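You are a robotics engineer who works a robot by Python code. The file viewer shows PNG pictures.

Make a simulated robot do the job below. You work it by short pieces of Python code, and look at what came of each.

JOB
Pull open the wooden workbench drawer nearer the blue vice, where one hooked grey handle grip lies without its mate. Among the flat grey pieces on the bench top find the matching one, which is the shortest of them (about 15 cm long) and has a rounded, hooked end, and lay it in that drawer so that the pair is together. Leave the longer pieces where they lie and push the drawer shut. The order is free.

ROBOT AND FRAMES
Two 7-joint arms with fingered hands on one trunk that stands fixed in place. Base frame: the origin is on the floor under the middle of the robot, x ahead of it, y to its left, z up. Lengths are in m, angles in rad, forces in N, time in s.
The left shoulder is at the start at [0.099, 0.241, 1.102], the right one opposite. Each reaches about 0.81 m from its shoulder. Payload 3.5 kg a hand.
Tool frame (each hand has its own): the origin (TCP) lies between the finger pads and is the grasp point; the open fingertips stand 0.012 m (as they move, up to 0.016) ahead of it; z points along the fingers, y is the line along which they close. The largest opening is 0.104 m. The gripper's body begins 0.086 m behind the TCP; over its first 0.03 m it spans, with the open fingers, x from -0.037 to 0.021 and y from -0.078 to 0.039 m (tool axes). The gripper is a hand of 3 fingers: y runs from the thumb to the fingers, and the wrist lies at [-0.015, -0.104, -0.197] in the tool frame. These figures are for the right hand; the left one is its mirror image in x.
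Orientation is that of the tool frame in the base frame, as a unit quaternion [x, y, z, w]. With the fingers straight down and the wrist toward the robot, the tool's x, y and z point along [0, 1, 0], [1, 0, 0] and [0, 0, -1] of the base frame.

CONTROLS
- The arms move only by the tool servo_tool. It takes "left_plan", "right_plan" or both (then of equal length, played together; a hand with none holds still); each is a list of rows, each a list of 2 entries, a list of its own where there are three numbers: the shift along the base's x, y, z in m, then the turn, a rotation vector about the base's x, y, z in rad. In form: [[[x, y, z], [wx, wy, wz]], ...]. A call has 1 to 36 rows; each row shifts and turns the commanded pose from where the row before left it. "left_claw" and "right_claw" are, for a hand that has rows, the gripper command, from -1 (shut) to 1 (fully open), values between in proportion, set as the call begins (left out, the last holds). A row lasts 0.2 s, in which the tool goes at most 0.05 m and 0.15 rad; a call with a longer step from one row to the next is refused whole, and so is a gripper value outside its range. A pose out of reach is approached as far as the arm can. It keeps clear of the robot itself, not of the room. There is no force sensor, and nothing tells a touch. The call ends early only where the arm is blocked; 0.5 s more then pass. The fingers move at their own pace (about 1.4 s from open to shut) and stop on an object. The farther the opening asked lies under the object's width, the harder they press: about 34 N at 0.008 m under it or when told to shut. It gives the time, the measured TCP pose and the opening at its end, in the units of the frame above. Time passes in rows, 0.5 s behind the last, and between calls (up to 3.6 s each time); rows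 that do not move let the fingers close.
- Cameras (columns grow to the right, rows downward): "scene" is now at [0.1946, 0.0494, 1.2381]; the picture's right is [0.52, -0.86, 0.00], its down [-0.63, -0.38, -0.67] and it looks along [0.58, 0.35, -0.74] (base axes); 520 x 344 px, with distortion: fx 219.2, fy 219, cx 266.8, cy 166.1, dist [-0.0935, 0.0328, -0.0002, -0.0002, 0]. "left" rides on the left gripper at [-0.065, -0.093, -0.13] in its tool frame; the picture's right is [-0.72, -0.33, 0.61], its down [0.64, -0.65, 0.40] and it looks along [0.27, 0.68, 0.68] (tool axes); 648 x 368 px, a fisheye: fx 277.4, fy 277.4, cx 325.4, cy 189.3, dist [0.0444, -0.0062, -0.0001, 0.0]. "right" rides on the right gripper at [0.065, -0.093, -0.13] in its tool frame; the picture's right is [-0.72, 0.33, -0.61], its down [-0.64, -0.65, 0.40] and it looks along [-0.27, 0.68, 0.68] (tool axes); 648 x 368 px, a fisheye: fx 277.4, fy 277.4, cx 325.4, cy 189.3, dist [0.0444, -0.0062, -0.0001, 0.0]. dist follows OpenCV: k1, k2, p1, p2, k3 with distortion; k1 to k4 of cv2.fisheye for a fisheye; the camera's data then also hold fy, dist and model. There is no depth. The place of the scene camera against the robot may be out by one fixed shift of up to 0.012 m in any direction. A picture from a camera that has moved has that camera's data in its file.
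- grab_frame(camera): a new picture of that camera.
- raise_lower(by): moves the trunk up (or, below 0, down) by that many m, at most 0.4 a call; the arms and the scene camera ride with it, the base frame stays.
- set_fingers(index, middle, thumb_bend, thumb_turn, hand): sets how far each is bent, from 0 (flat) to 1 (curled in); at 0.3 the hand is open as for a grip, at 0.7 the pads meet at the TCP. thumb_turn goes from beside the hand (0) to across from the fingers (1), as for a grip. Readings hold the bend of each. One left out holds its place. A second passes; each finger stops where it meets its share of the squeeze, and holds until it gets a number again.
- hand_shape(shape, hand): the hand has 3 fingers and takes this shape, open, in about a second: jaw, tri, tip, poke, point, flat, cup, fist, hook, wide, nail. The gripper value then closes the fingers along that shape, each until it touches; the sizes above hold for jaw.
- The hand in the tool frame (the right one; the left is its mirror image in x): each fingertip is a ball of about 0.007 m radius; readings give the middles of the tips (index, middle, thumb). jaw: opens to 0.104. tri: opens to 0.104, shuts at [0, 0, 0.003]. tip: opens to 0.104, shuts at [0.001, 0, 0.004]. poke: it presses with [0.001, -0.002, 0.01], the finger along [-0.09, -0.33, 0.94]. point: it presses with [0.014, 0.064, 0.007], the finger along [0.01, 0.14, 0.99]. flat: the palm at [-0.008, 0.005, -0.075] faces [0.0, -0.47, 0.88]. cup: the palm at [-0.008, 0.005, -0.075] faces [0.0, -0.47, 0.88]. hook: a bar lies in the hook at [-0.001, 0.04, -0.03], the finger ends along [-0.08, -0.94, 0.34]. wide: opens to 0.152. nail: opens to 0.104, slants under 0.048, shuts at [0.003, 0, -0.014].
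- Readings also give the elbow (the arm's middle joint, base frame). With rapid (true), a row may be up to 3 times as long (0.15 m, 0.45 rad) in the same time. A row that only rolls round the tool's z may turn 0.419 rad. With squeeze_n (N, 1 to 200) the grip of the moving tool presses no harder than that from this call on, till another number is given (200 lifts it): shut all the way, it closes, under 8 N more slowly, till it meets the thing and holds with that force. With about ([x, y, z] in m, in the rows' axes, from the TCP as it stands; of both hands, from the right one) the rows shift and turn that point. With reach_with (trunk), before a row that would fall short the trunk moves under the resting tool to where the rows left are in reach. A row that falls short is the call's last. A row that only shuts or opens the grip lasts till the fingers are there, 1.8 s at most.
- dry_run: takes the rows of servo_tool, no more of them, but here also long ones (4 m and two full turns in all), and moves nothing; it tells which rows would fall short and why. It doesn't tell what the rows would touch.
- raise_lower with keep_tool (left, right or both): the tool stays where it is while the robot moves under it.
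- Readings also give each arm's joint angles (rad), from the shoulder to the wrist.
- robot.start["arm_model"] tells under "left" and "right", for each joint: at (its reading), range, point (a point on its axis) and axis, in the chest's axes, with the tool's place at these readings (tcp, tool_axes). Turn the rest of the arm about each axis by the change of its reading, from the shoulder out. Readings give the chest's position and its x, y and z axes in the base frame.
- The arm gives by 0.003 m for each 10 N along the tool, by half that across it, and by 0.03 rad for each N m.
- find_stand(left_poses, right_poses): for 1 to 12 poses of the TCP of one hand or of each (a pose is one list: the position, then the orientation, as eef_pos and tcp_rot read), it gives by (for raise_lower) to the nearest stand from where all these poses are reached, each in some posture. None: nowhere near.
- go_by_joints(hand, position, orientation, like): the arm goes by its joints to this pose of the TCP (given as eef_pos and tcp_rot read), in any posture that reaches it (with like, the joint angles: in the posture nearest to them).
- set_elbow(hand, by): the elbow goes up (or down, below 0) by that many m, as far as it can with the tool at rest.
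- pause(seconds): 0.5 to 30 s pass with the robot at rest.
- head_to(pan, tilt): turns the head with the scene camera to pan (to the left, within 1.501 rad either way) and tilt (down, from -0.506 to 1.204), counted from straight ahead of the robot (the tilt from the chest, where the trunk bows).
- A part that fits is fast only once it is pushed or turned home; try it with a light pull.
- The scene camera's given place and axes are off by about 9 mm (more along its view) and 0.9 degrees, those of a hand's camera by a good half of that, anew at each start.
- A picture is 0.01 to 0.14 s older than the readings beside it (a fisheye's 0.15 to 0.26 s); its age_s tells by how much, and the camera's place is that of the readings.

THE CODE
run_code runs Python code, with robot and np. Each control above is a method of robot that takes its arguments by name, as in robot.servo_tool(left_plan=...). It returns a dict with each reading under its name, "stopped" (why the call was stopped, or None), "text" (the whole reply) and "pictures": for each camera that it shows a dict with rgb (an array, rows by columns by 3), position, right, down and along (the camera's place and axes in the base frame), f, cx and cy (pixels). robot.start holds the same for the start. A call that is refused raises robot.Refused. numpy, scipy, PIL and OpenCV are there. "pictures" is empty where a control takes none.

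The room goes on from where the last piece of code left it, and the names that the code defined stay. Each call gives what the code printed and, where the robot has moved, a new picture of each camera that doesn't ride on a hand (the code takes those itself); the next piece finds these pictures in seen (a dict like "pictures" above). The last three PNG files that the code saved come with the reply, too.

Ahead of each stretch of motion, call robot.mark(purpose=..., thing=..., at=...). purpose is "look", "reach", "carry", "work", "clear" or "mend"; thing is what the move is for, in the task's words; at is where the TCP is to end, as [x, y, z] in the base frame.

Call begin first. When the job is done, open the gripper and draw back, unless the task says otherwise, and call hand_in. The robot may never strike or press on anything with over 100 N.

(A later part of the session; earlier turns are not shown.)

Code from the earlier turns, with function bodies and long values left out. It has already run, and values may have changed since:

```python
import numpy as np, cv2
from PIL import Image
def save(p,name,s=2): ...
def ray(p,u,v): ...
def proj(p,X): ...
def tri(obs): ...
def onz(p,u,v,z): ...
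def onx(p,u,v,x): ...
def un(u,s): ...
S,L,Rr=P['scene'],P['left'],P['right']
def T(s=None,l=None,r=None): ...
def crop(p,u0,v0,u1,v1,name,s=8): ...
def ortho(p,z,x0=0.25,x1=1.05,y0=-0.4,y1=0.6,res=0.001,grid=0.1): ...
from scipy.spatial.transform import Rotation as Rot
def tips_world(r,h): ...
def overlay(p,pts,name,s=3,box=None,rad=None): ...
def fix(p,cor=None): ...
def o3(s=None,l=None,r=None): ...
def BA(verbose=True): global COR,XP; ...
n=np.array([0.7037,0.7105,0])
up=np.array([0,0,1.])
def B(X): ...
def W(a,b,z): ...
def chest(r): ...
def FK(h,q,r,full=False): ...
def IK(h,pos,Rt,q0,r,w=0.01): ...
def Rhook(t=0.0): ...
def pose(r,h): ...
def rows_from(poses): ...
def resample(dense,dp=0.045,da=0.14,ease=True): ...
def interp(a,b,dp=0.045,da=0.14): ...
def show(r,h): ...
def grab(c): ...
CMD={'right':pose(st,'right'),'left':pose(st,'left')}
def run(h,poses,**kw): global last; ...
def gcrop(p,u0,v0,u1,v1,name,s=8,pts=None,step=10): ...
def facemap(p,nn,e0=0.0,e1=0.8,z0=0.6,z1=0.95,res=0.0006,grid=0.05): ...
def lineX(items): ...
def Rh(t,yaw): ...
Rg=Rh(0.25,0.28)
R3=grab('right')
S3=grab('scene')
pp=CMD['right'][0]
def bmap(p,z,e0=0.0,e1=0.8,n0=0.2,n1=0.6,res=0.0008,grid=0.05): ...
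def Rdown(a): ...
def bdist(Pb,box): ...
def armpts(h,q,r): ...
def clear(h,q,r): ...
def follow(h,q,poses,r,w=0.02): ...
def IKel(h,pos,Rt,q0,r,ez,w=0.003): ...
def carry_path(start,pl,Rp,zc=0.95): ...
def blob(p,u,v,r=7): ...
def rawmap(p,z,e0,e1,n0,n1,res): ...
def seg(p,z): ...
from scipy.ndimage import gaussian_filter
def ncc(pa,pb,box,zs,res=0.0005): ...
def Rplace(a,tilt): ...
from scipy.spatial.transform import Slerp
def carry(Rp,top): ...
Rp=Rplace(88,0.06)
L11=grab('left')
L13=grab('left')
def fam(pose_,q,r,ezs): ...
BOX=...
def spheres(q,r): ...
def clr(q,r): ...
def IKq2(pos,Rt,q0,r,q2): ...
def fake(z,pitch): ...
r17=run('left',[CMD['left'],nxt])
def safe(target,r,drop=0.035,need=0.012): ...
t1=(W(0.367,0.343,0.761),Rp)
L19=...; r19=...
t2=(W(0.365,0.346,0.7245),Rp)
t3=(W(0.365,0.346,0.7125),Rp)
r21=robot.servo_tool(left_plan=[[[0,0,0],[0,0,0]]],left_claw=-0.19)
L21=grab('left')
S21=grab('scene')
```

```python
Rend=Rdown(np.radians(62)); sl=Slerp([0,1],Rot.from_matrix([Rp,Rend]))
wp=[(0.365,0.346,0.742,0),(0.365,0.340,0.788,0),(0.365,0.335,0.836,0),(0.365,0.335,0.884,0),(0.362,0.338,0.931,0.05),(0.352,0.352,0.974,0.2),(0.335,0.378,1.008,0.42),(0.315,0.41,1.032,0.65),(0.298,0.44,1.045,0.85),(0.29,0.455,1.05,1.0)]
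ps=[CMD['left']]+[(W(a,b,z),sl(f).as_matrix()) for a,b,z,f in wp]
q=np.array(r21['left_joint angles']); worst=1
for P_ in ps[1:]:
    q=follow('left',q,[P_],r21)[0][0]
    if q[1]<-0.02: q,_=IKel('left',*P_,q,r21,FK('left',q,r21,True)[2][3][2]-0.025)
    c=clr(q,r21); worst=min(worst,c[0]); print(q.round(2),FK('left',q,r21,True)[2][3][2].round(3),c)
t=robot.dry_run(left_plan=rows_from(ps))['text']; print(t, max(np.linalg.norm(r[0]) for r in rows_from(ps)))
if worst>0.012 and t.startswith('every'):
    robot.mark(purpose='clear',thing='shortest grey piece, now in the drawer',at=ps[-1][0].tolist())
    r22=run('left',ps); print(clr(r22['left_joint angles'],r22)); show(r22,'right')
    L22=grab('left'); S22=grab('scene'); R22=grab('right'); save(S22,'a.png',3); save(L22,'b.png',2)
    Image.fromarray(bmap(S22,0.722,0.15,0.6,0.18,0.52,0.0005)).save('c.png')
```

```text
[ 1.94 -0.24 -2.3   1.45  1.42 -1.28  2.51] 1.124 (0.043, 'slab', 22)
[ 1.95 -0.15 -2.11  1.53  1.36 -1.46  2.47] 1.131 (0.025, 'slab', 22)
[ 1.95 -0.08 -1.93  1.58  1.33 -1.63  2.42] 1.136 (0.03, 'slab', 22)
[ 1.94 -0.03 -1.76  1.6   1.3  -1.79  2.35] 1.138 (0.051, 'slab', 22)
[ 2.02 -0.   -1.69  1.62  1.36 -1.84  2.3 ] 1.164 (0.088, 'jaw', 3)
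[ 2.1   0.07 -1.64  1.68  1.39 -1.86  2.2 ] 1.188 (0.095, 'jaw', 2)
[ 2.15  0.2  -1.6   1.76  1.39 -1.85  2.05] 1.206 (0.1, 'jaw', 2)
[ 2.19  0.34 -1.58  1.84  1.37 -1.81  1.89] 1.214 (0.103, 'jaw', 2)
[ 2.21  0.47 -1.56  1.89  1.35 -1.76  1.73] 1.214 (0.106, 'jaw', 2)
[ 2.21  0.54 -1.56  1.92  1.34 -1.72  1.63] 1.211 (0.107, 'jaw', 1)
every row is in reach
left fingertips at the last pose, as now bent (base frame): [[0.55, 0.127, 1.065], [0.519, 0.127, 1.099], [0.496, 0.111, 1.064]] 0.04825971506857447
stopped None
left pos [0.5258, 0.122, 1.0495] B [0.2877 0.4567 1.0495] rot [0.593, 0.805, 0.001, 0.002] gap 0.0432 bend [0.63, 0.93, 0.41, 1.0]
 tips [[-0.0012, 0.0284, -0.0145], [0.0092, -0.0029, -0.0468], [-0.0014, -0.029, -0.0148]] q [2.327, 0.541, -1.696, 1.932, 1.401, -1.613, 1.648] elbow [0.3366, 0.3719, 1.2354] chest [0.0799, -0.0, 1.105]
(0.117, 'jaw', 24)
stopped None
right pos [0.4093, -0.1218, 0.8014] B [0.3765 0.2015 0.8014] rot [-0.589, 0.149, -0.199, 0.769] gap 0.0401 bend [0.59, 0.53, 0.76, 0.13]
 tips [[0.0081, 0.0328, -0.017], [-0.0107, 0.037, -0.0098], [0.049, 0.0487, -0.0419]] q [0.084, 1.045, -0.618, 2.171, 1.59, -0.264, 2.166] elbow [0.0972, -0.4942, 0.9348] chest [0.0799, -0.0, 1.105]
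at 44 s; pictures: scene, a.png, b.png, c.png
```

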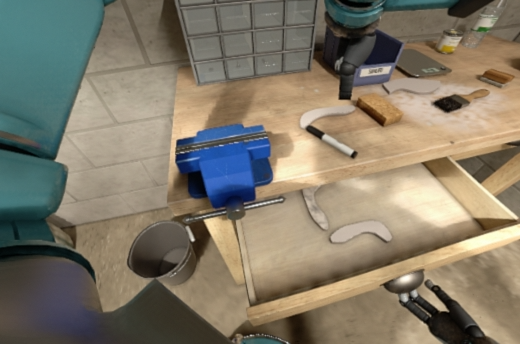

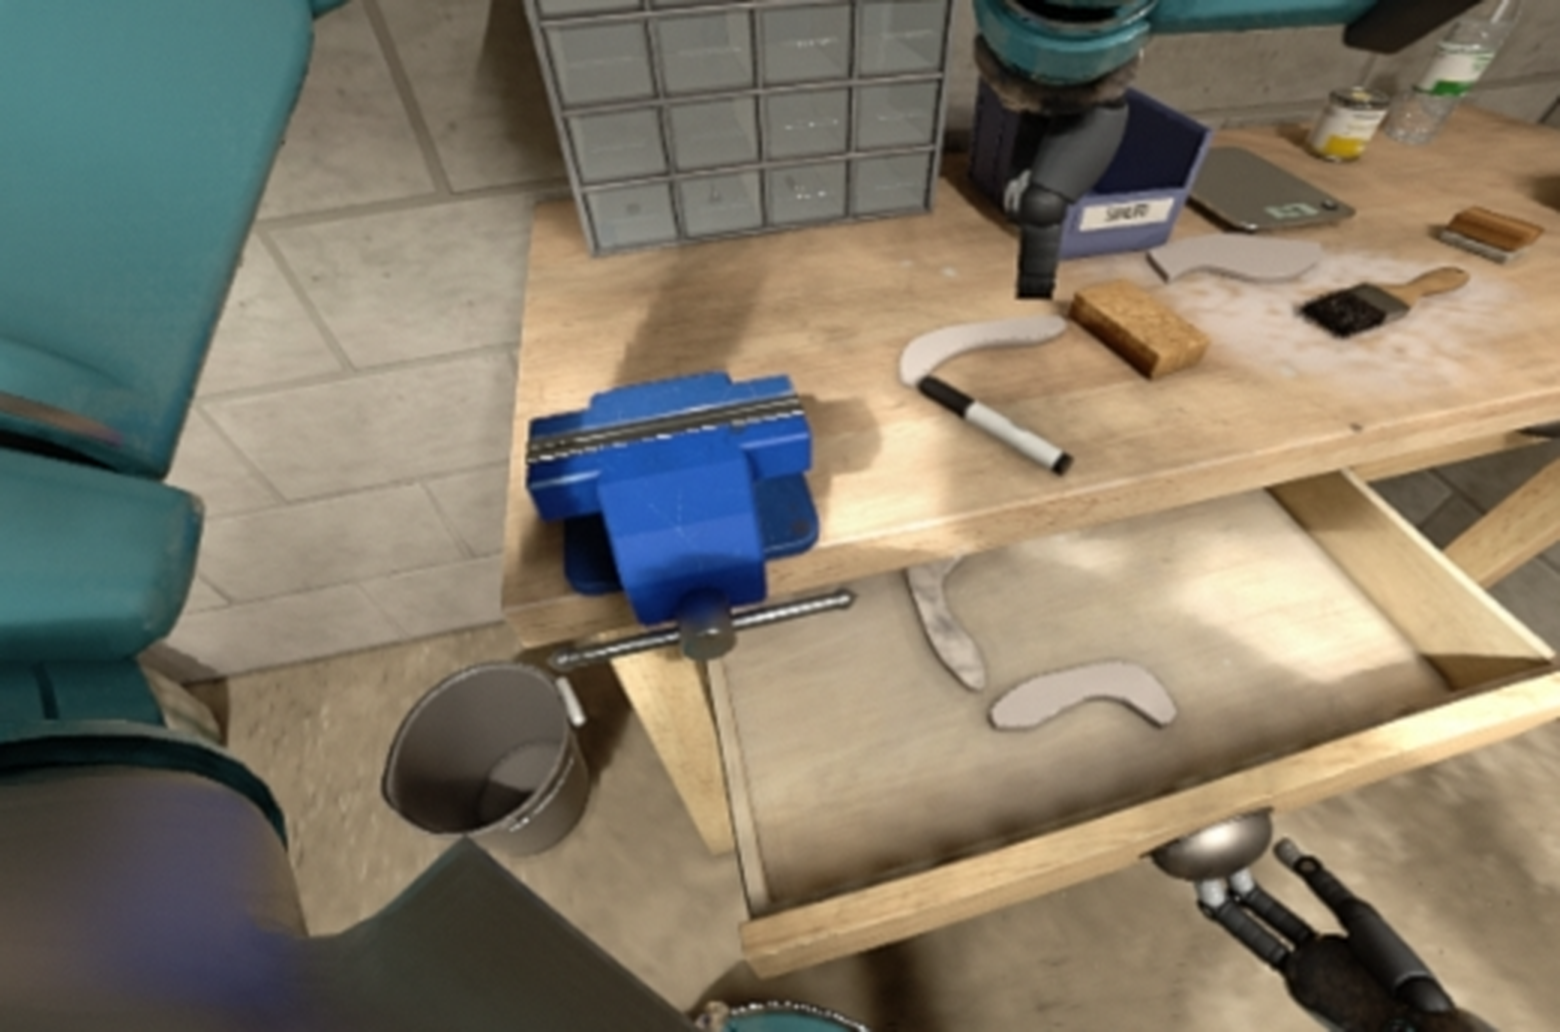

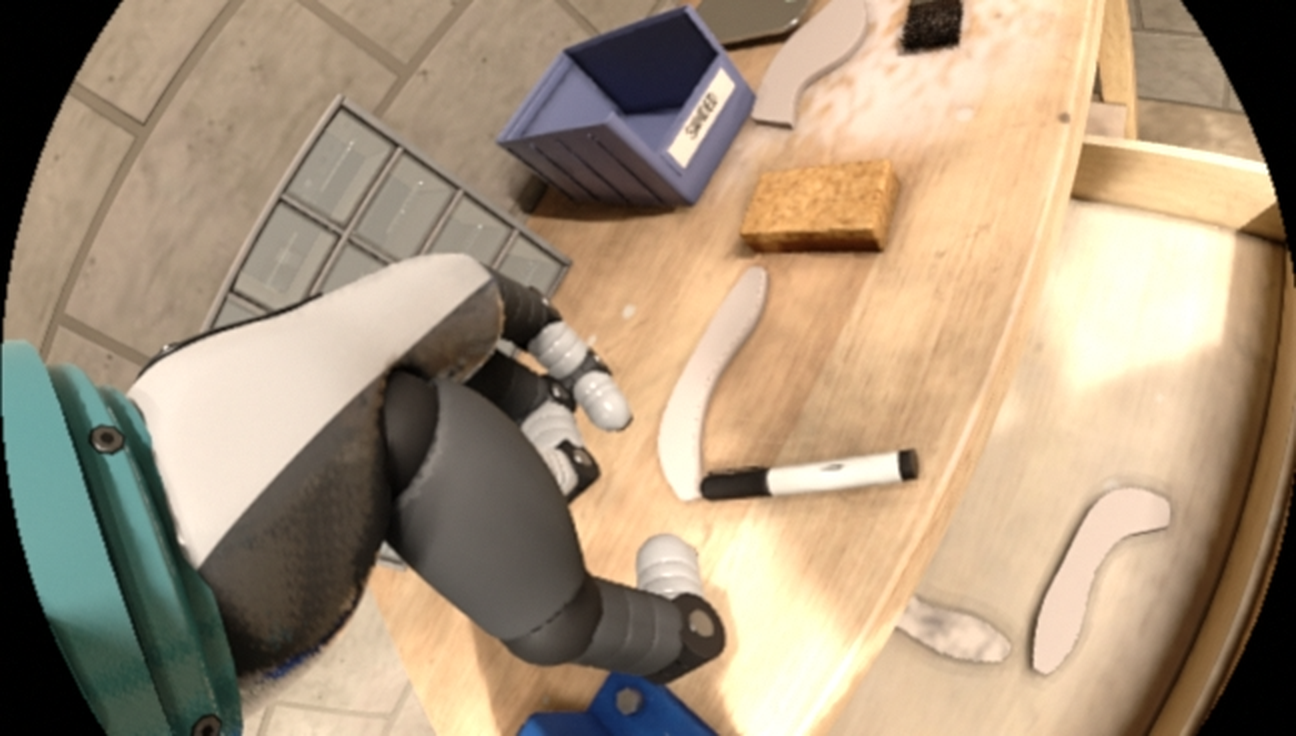

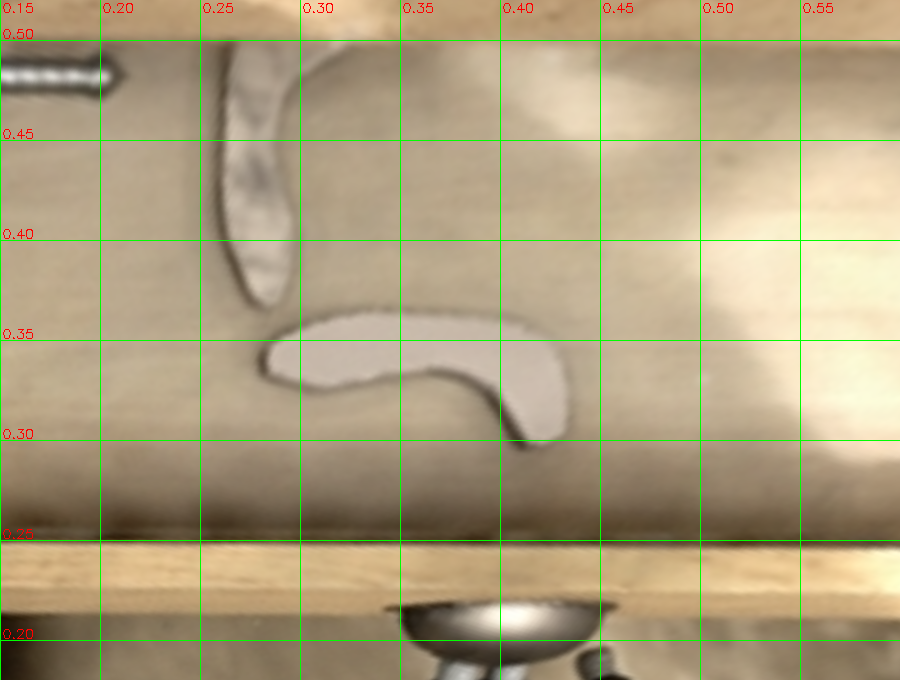

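```python
c=CMD['right'][0]; tot=(pp-c)@n+0.003
steps=np.array([0.004,0.008,0.012,0.018]+[0.022]*8+[0.018,0.015,0.012,0.008,0.005,0.003,0.002]); steps=steps*tot/steps.sum()
d=np.concatenate([[0],np.cumsum(steps)]); ps=[(c+n*x,Rg) for x in d]
t=robot.dry_run(right_plan=rows_from(ps))['text']; print(t,tot)
q=np.array(r22['right_joint angles'])
for q,err in follow('right',q,ps[::4]+ps[-1:],r22): print(q.round(2),round(err,3),B(FK('right',q,r22,True)[2][3]))
if t.startswith('every'):
    robot.mark(purpose='work',thing='drawer nearer the blue vice: push shut',at=ps[-1][0].tolist())
    r23=run('right',ps); print('commanded',B(ps[-1][0]),B(tips_world(r23,'right')))
    R23=grab('right'); S23=grab('scene')
    Image.fromarray(np.vstack([facemap(R3,0.483,0.25,0.7,0.68,0.84,0.0004,0.02),facemap(R23,0.483,0.25,0.7,0.68,0.84,0.0004,0.02)])).save('a.png')
    a=np.vstack([S3['rgb'][150:215,290:460],S23['rgb'][150:215,290:460]]); Image.fromarray(cv2.resize(a,None,fx=8,fy=8,interpolation=cv2.INTER_CUBIC)).save('b.png')
```

```text
every row is in reach
right fingertips at the last pose, as now bent (base frame): [[0.61, 0.066, 0.764], [0.598, 0.082, 0.762], [0.637, 0.029, 0.742]] 0.2830011032
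[ 0.08  1.07 -0.61  2.18  1.59 -0.26  2.18] 0.0 [ 0.4201 -0.2832  0.939 ]
[ 0.19  0.9  -0.62  2.12  1.33 -0.4   2.41] 0.0 [ 0.4098 -0.2504  0.8992]
[ 0.41  0.61 -0.68  1.94  1.13 -0.57  2.55] 0.0 [ 0.4003 -0.1651  0.8518]
[ 0.61  0.37 -0.75  1.67  1.08 -0.62  2.55] 0.0 [ 0.3947 -0.0757  0.8414]
[ 0.73  0.23 -0.78  1.45  1.1  -0.6   2.49] 0.0 [ 0.3895 -0.022   0.8493]
[ 0.75  0.2  -0.79  1.41  1.11 -0.6   2.48] 0.0 [ 0.3882 -0.0117  0.852 ]
stopped None
right pos [0.6053, 0.0735, 0.7978] B [0.3783 0.4782 0.7978] rot [-0.595, 0.153, -0.196, 0.764] gap 0.0396 bend [0.59, 0.53, 0.76, 0.13]
 tips [[0.0092, 0.033, -0.017], [-0.0112, 0.0378, -0.0113], [0.049, 0.0487, -0.0419]] q [0.754, 0.208, -0.799, 1.401, 1.117, -0.588, 2.478] elbow [0.266, -0.2839, 0.8528] chest [0.0787, -0.0017, 1.1042]
commanded [0.378  0.4785 0.8   ] [[0.3895 0.4726 0.7616]
 [0.368  0.4735 0.7584]
 [0.4333 0.464  0.7403]]
at 49 s; pictures: scene, a.png, b.png
```

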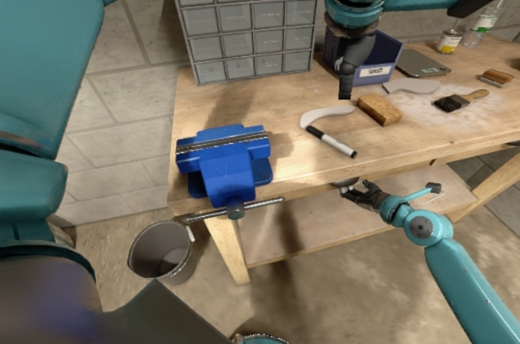

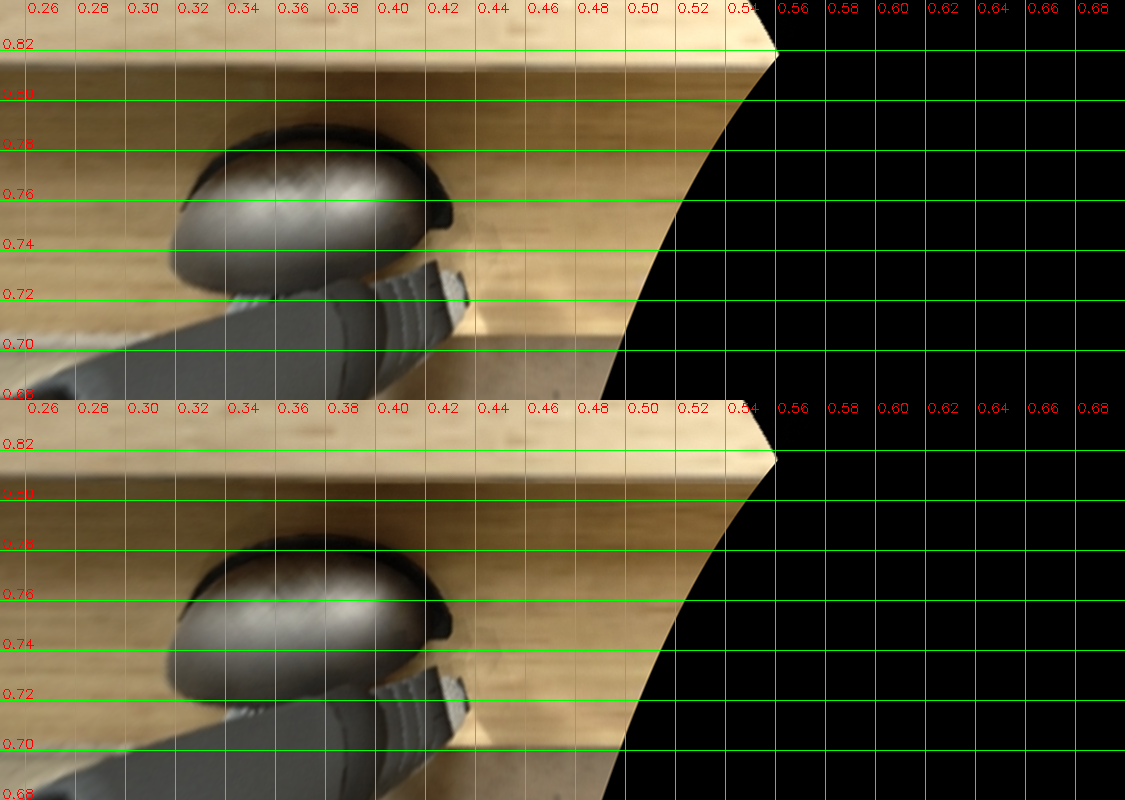

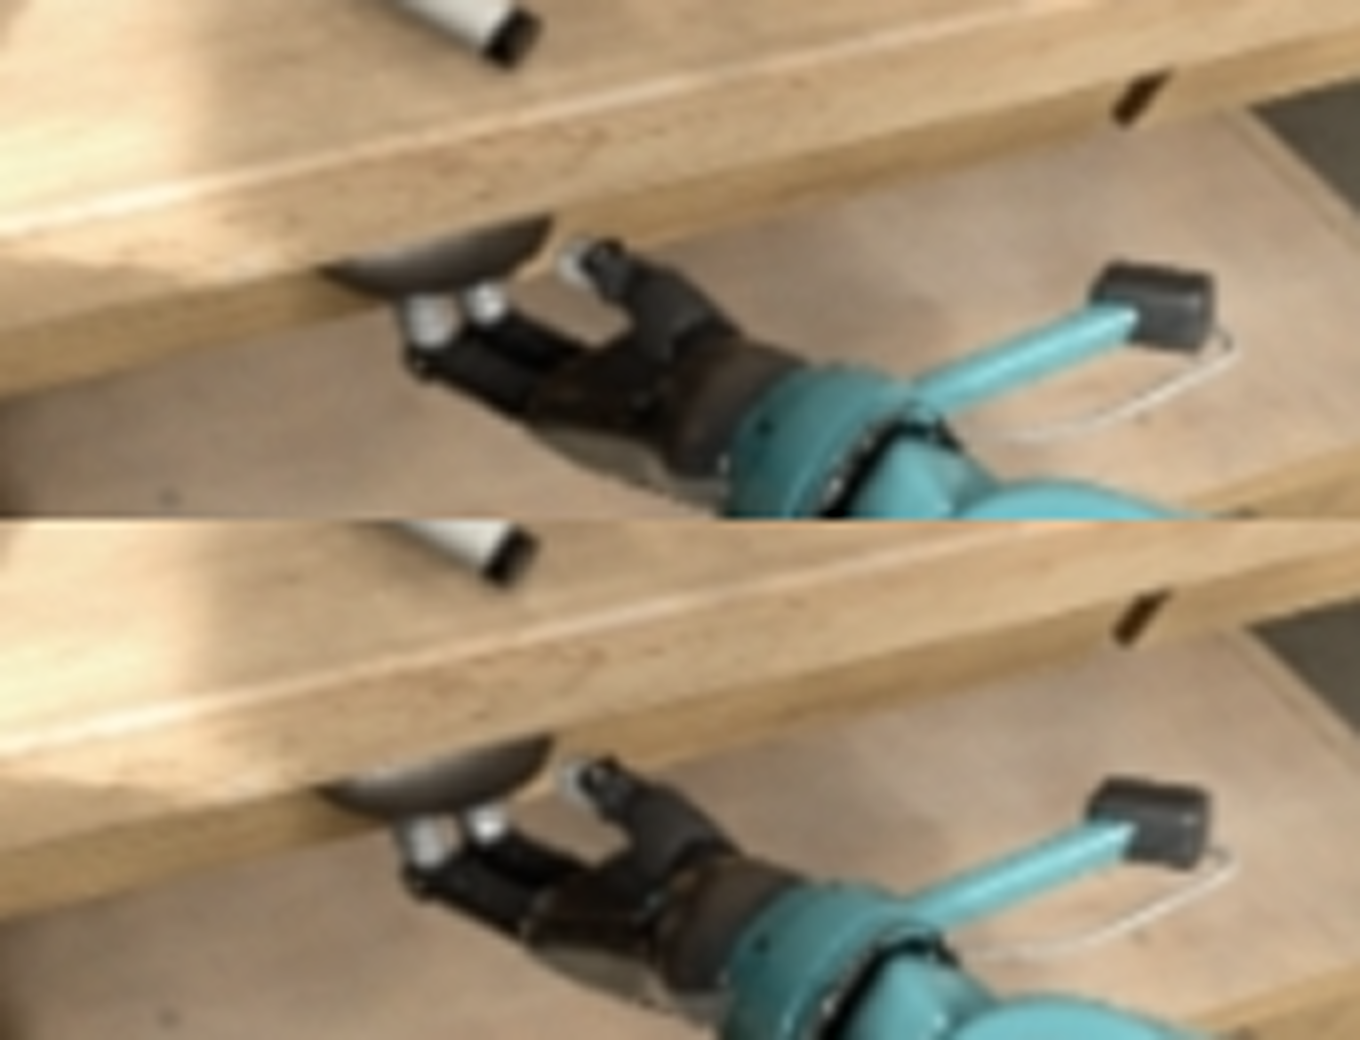

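```python
def shift(pa,pb,box):
    u0,v0,u1,v1=box; best=[]
    A=pa['rgb'].astype(np.float32); Bm=pb['rgb'].astype(np.float32)
    fa=(A[...,2]/(A[...,0]+1)); fb=(Bm[...,2]/(Bm[...,0]+1))
    for dv in np.arange(-2,2.01,0.05):
        w=cv2.warpAffine(fb,np.float32([[1,0,0],[0,1,-dv]]),fb.shape[::-1],flags=cv2.INTER_CUBIC)
        a=np.diff(gaussian_filter(fa,0.7),axis=0)[v0:v1,u0:u1]; b=np.diff(gaussian_filter(w,0.7),axis=0)[v0:v1,u0:u1]
        best.append(((a*b).sum()/np.sqrt((a*a).sum()*(b*b).sum()),dv))
    return np.round(max(best),2)
for nm,box in {'edge left':(295,190,325,200),'edge right':(385,167,425,181),'cup':(331,181,338,188),'marker(ref)':(335,140,360,160)}.items(): print(nm,shift(S3,S23,box))
print('px per mm',(proj(fix(S23),W(0.27,0.482,0.705))-proj(fix(S23),W(0.27,0.483,0.705)))[0])
```

```text
edge left [0.99 0.2 ]
edge right [0.99 0.15]
cup [0.98 0.25]
marker(ref) [0.98 0.  ]
px per mm [0.1223 0.2839]
at 49 s; pictures: none, as the robot has not moved
```

```python
c=CMD['right'][0]
robot.mark(purpose='work',thing='drawer nearer the blue vice: push shut',at=(c+n*0.002).tolist())
r24=run('right',[(c,Rg),(c+n*0.002,Rg)])
c=CMD['right'][0]
off=[(0,0),(-0.004,-0.003),(-0.005,-0.014),(-0.005,-0.027),(-0.008,-0.036),(-0.022,-0.039),(-0.052,-0.039),(-0.092,-0.036),(-0.132,-0.03),(-0.162,-0.024),(-0.177,-0.02)]
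ps=[(c+n*a+up*b,Rg) for a,b in off]
robot.mark(purpose='clear',thing='handle of the drawer nearer the blue vice',at=ps[-1][0].tolist())
r25=run('right',ps,left_plan=[[[0,0,0],[0,0,0]]]*(len(ps)-1),left_claw=1,right_claw=1); show(r25,'left')
R25=grab('right'); S25=grab('scene')
for nm,box in {'edge left':(295,190,325,200),'edge right':(385,167,425,181),'cup':(331,181,358,190),'marker(ref)':(335,140,360,160)}.items(): print(nm,shift(S,S25,box))
save(S25,'a.png',3); save(R25,'b.png',2)
Image.fromarray(cv2.resize(np.clip(np.abs(S25['rgb'].astype(int)-S['rgb'])*3,0,255).astype(np.uint8),None,fx=2,fy=2)).save('c.png')
```

```text
stopped None
right pos [0.6051, 0.0747, 0.7973] B [0.3774 0.4789 0.7973] rot [-0.597, 0.153, -0.194, 0.763] gap 0.0395 bend [0.6, 0.54, 0.76, 0.13]
 tips [[0.0075, 0.0325, -0.0169], [-0.0101, 0.0358, -0.0116], [0.049, 0.0487, -0.0419]] q [0.759, 0.204, -0.799, 1.393, 1.119, -0.592, 2.477] elbow [0.2696, -0.285, 0.853] chest [0.0785, -0.0018, 1.1042]
stopped None
right pos [0.4837, -0.046, 0.7805] B [0.376  0.3077 0.7805] rot [-0.591, 0.151, -0.199, 0.767] gap 0.0399 bend [0.59, 0.52, 0.76, 0.13]
 tips [[0.0078, 0.0329, -0.0163], [-0.0107, 0.0367, -0.0106], [0.049, 0.0487, -0.0419]] q [0.346, 0.656, -0.695, 1.922, 1.22, -0.485, 2.429] elbow [0.154, -0.4109, 0.8584] chest [0.0796, -0.0009, 1.106]
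stopped None
left pos [0.5256, 0.1211, 1.0502] B [0.2882 0.4559 1.0502] rot [0.593, 0.805, 0.001, 0.002] gap 0.1028 bend [0.3, 0.93, 0.31, 0.97]
 tips [[-0.0004, 0.0572, 0.0022], [0.0092, -0.0029, -0.0468], [0.0, -0.0591, 0.0014]] q [2.323, 0.539, -1.698, 1.93, 1.398, -1.613, 1.653] elbow [0.3373, 0.3723, 1.2357] chest [0.0796, -0.0009, 1.106]
edge left [0.98 0.35]
edge right [0.99 0.05]
cup [0.95 0.  ]
marker(ref) [0.98 0.05]
at 52 s; pictures: scene, a.png, b.png, c.png
```

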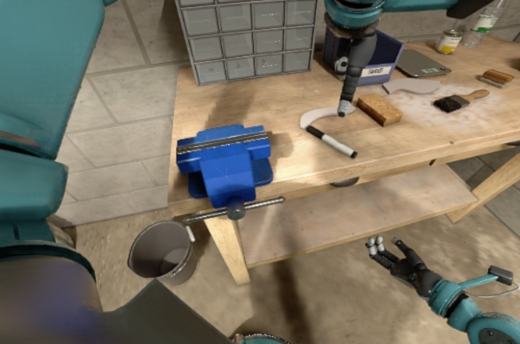

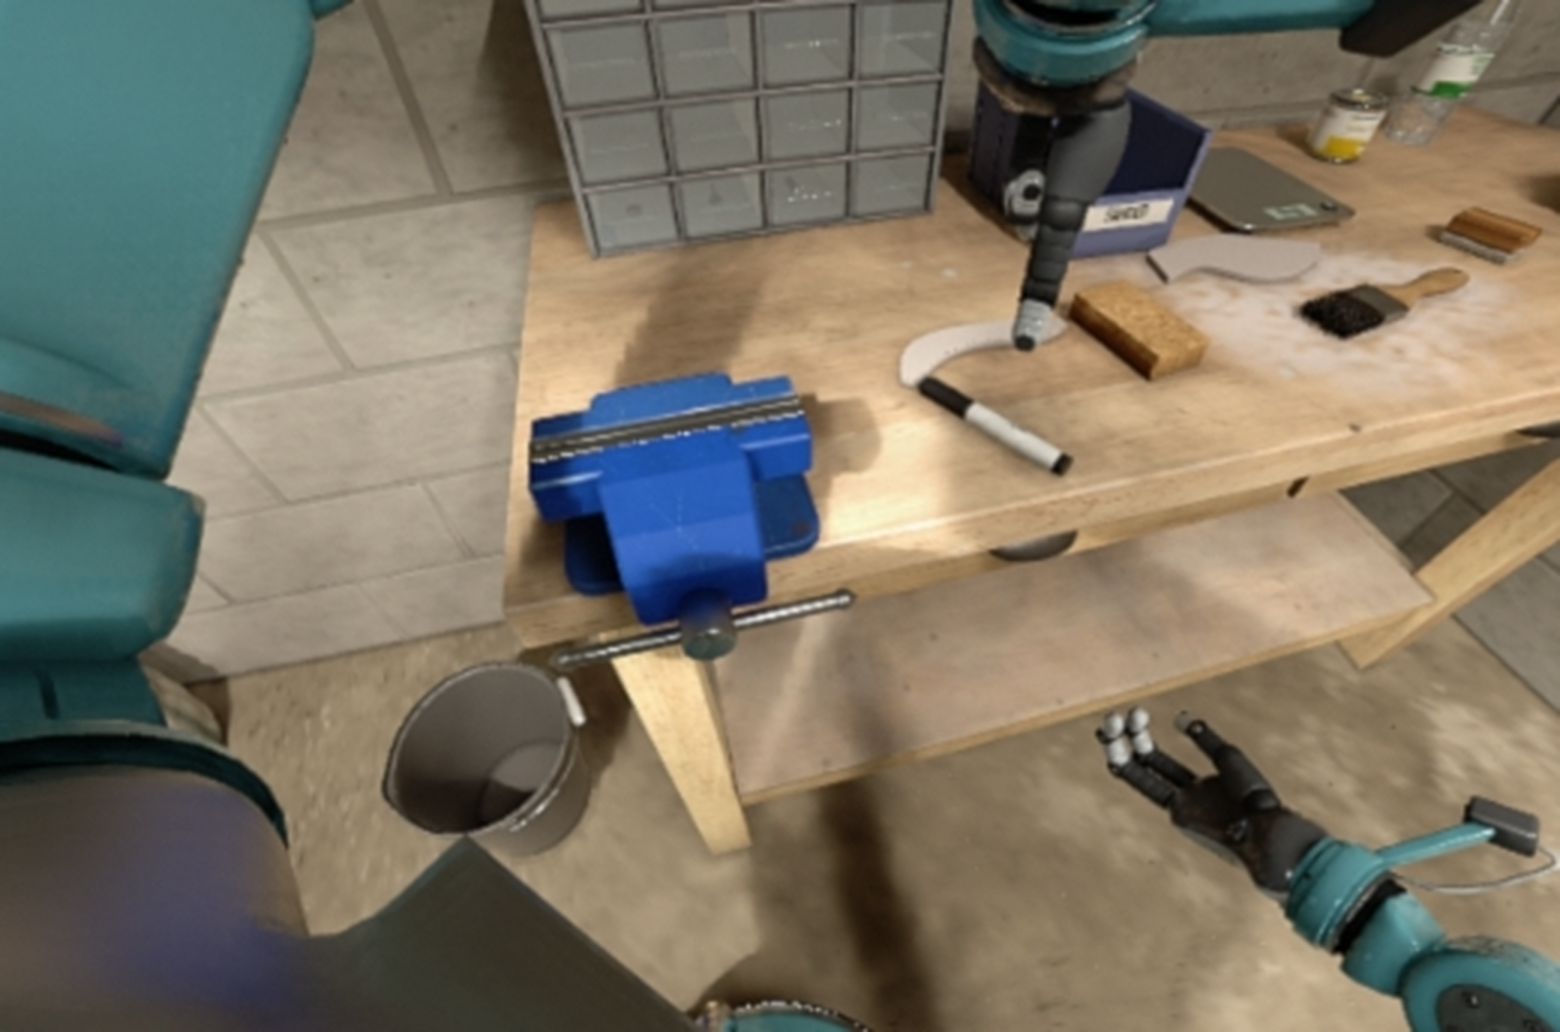

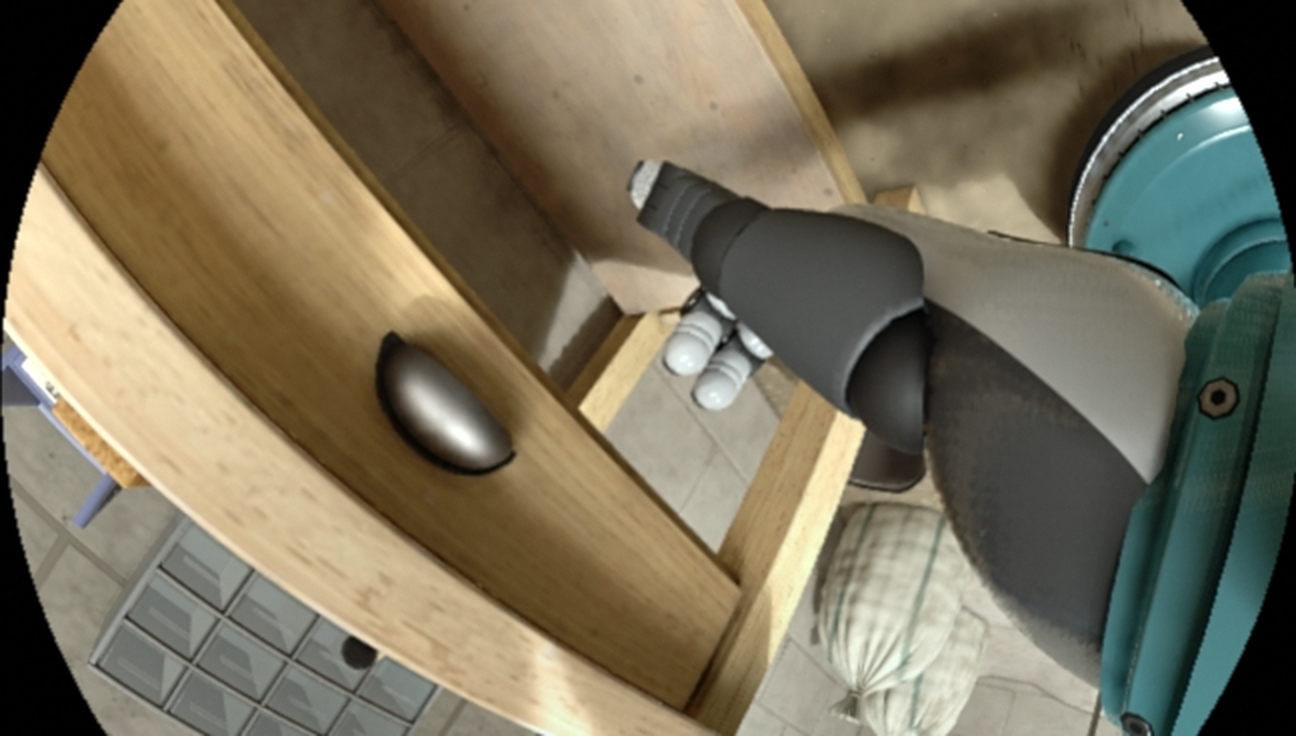

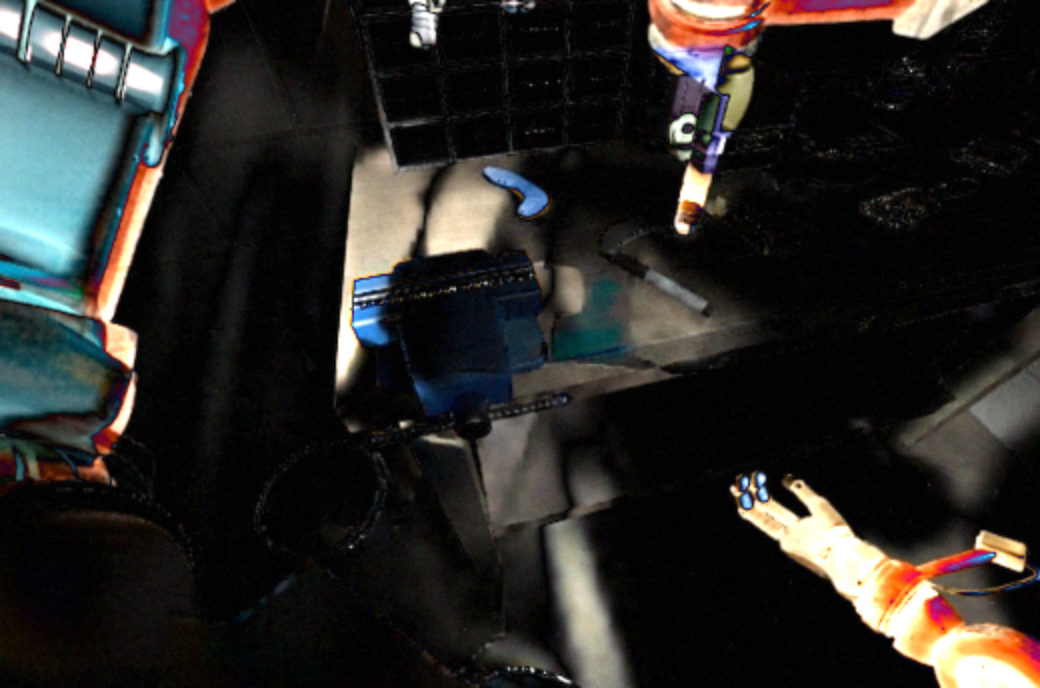

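Request:
hand_in()

```text
Handed in.
```

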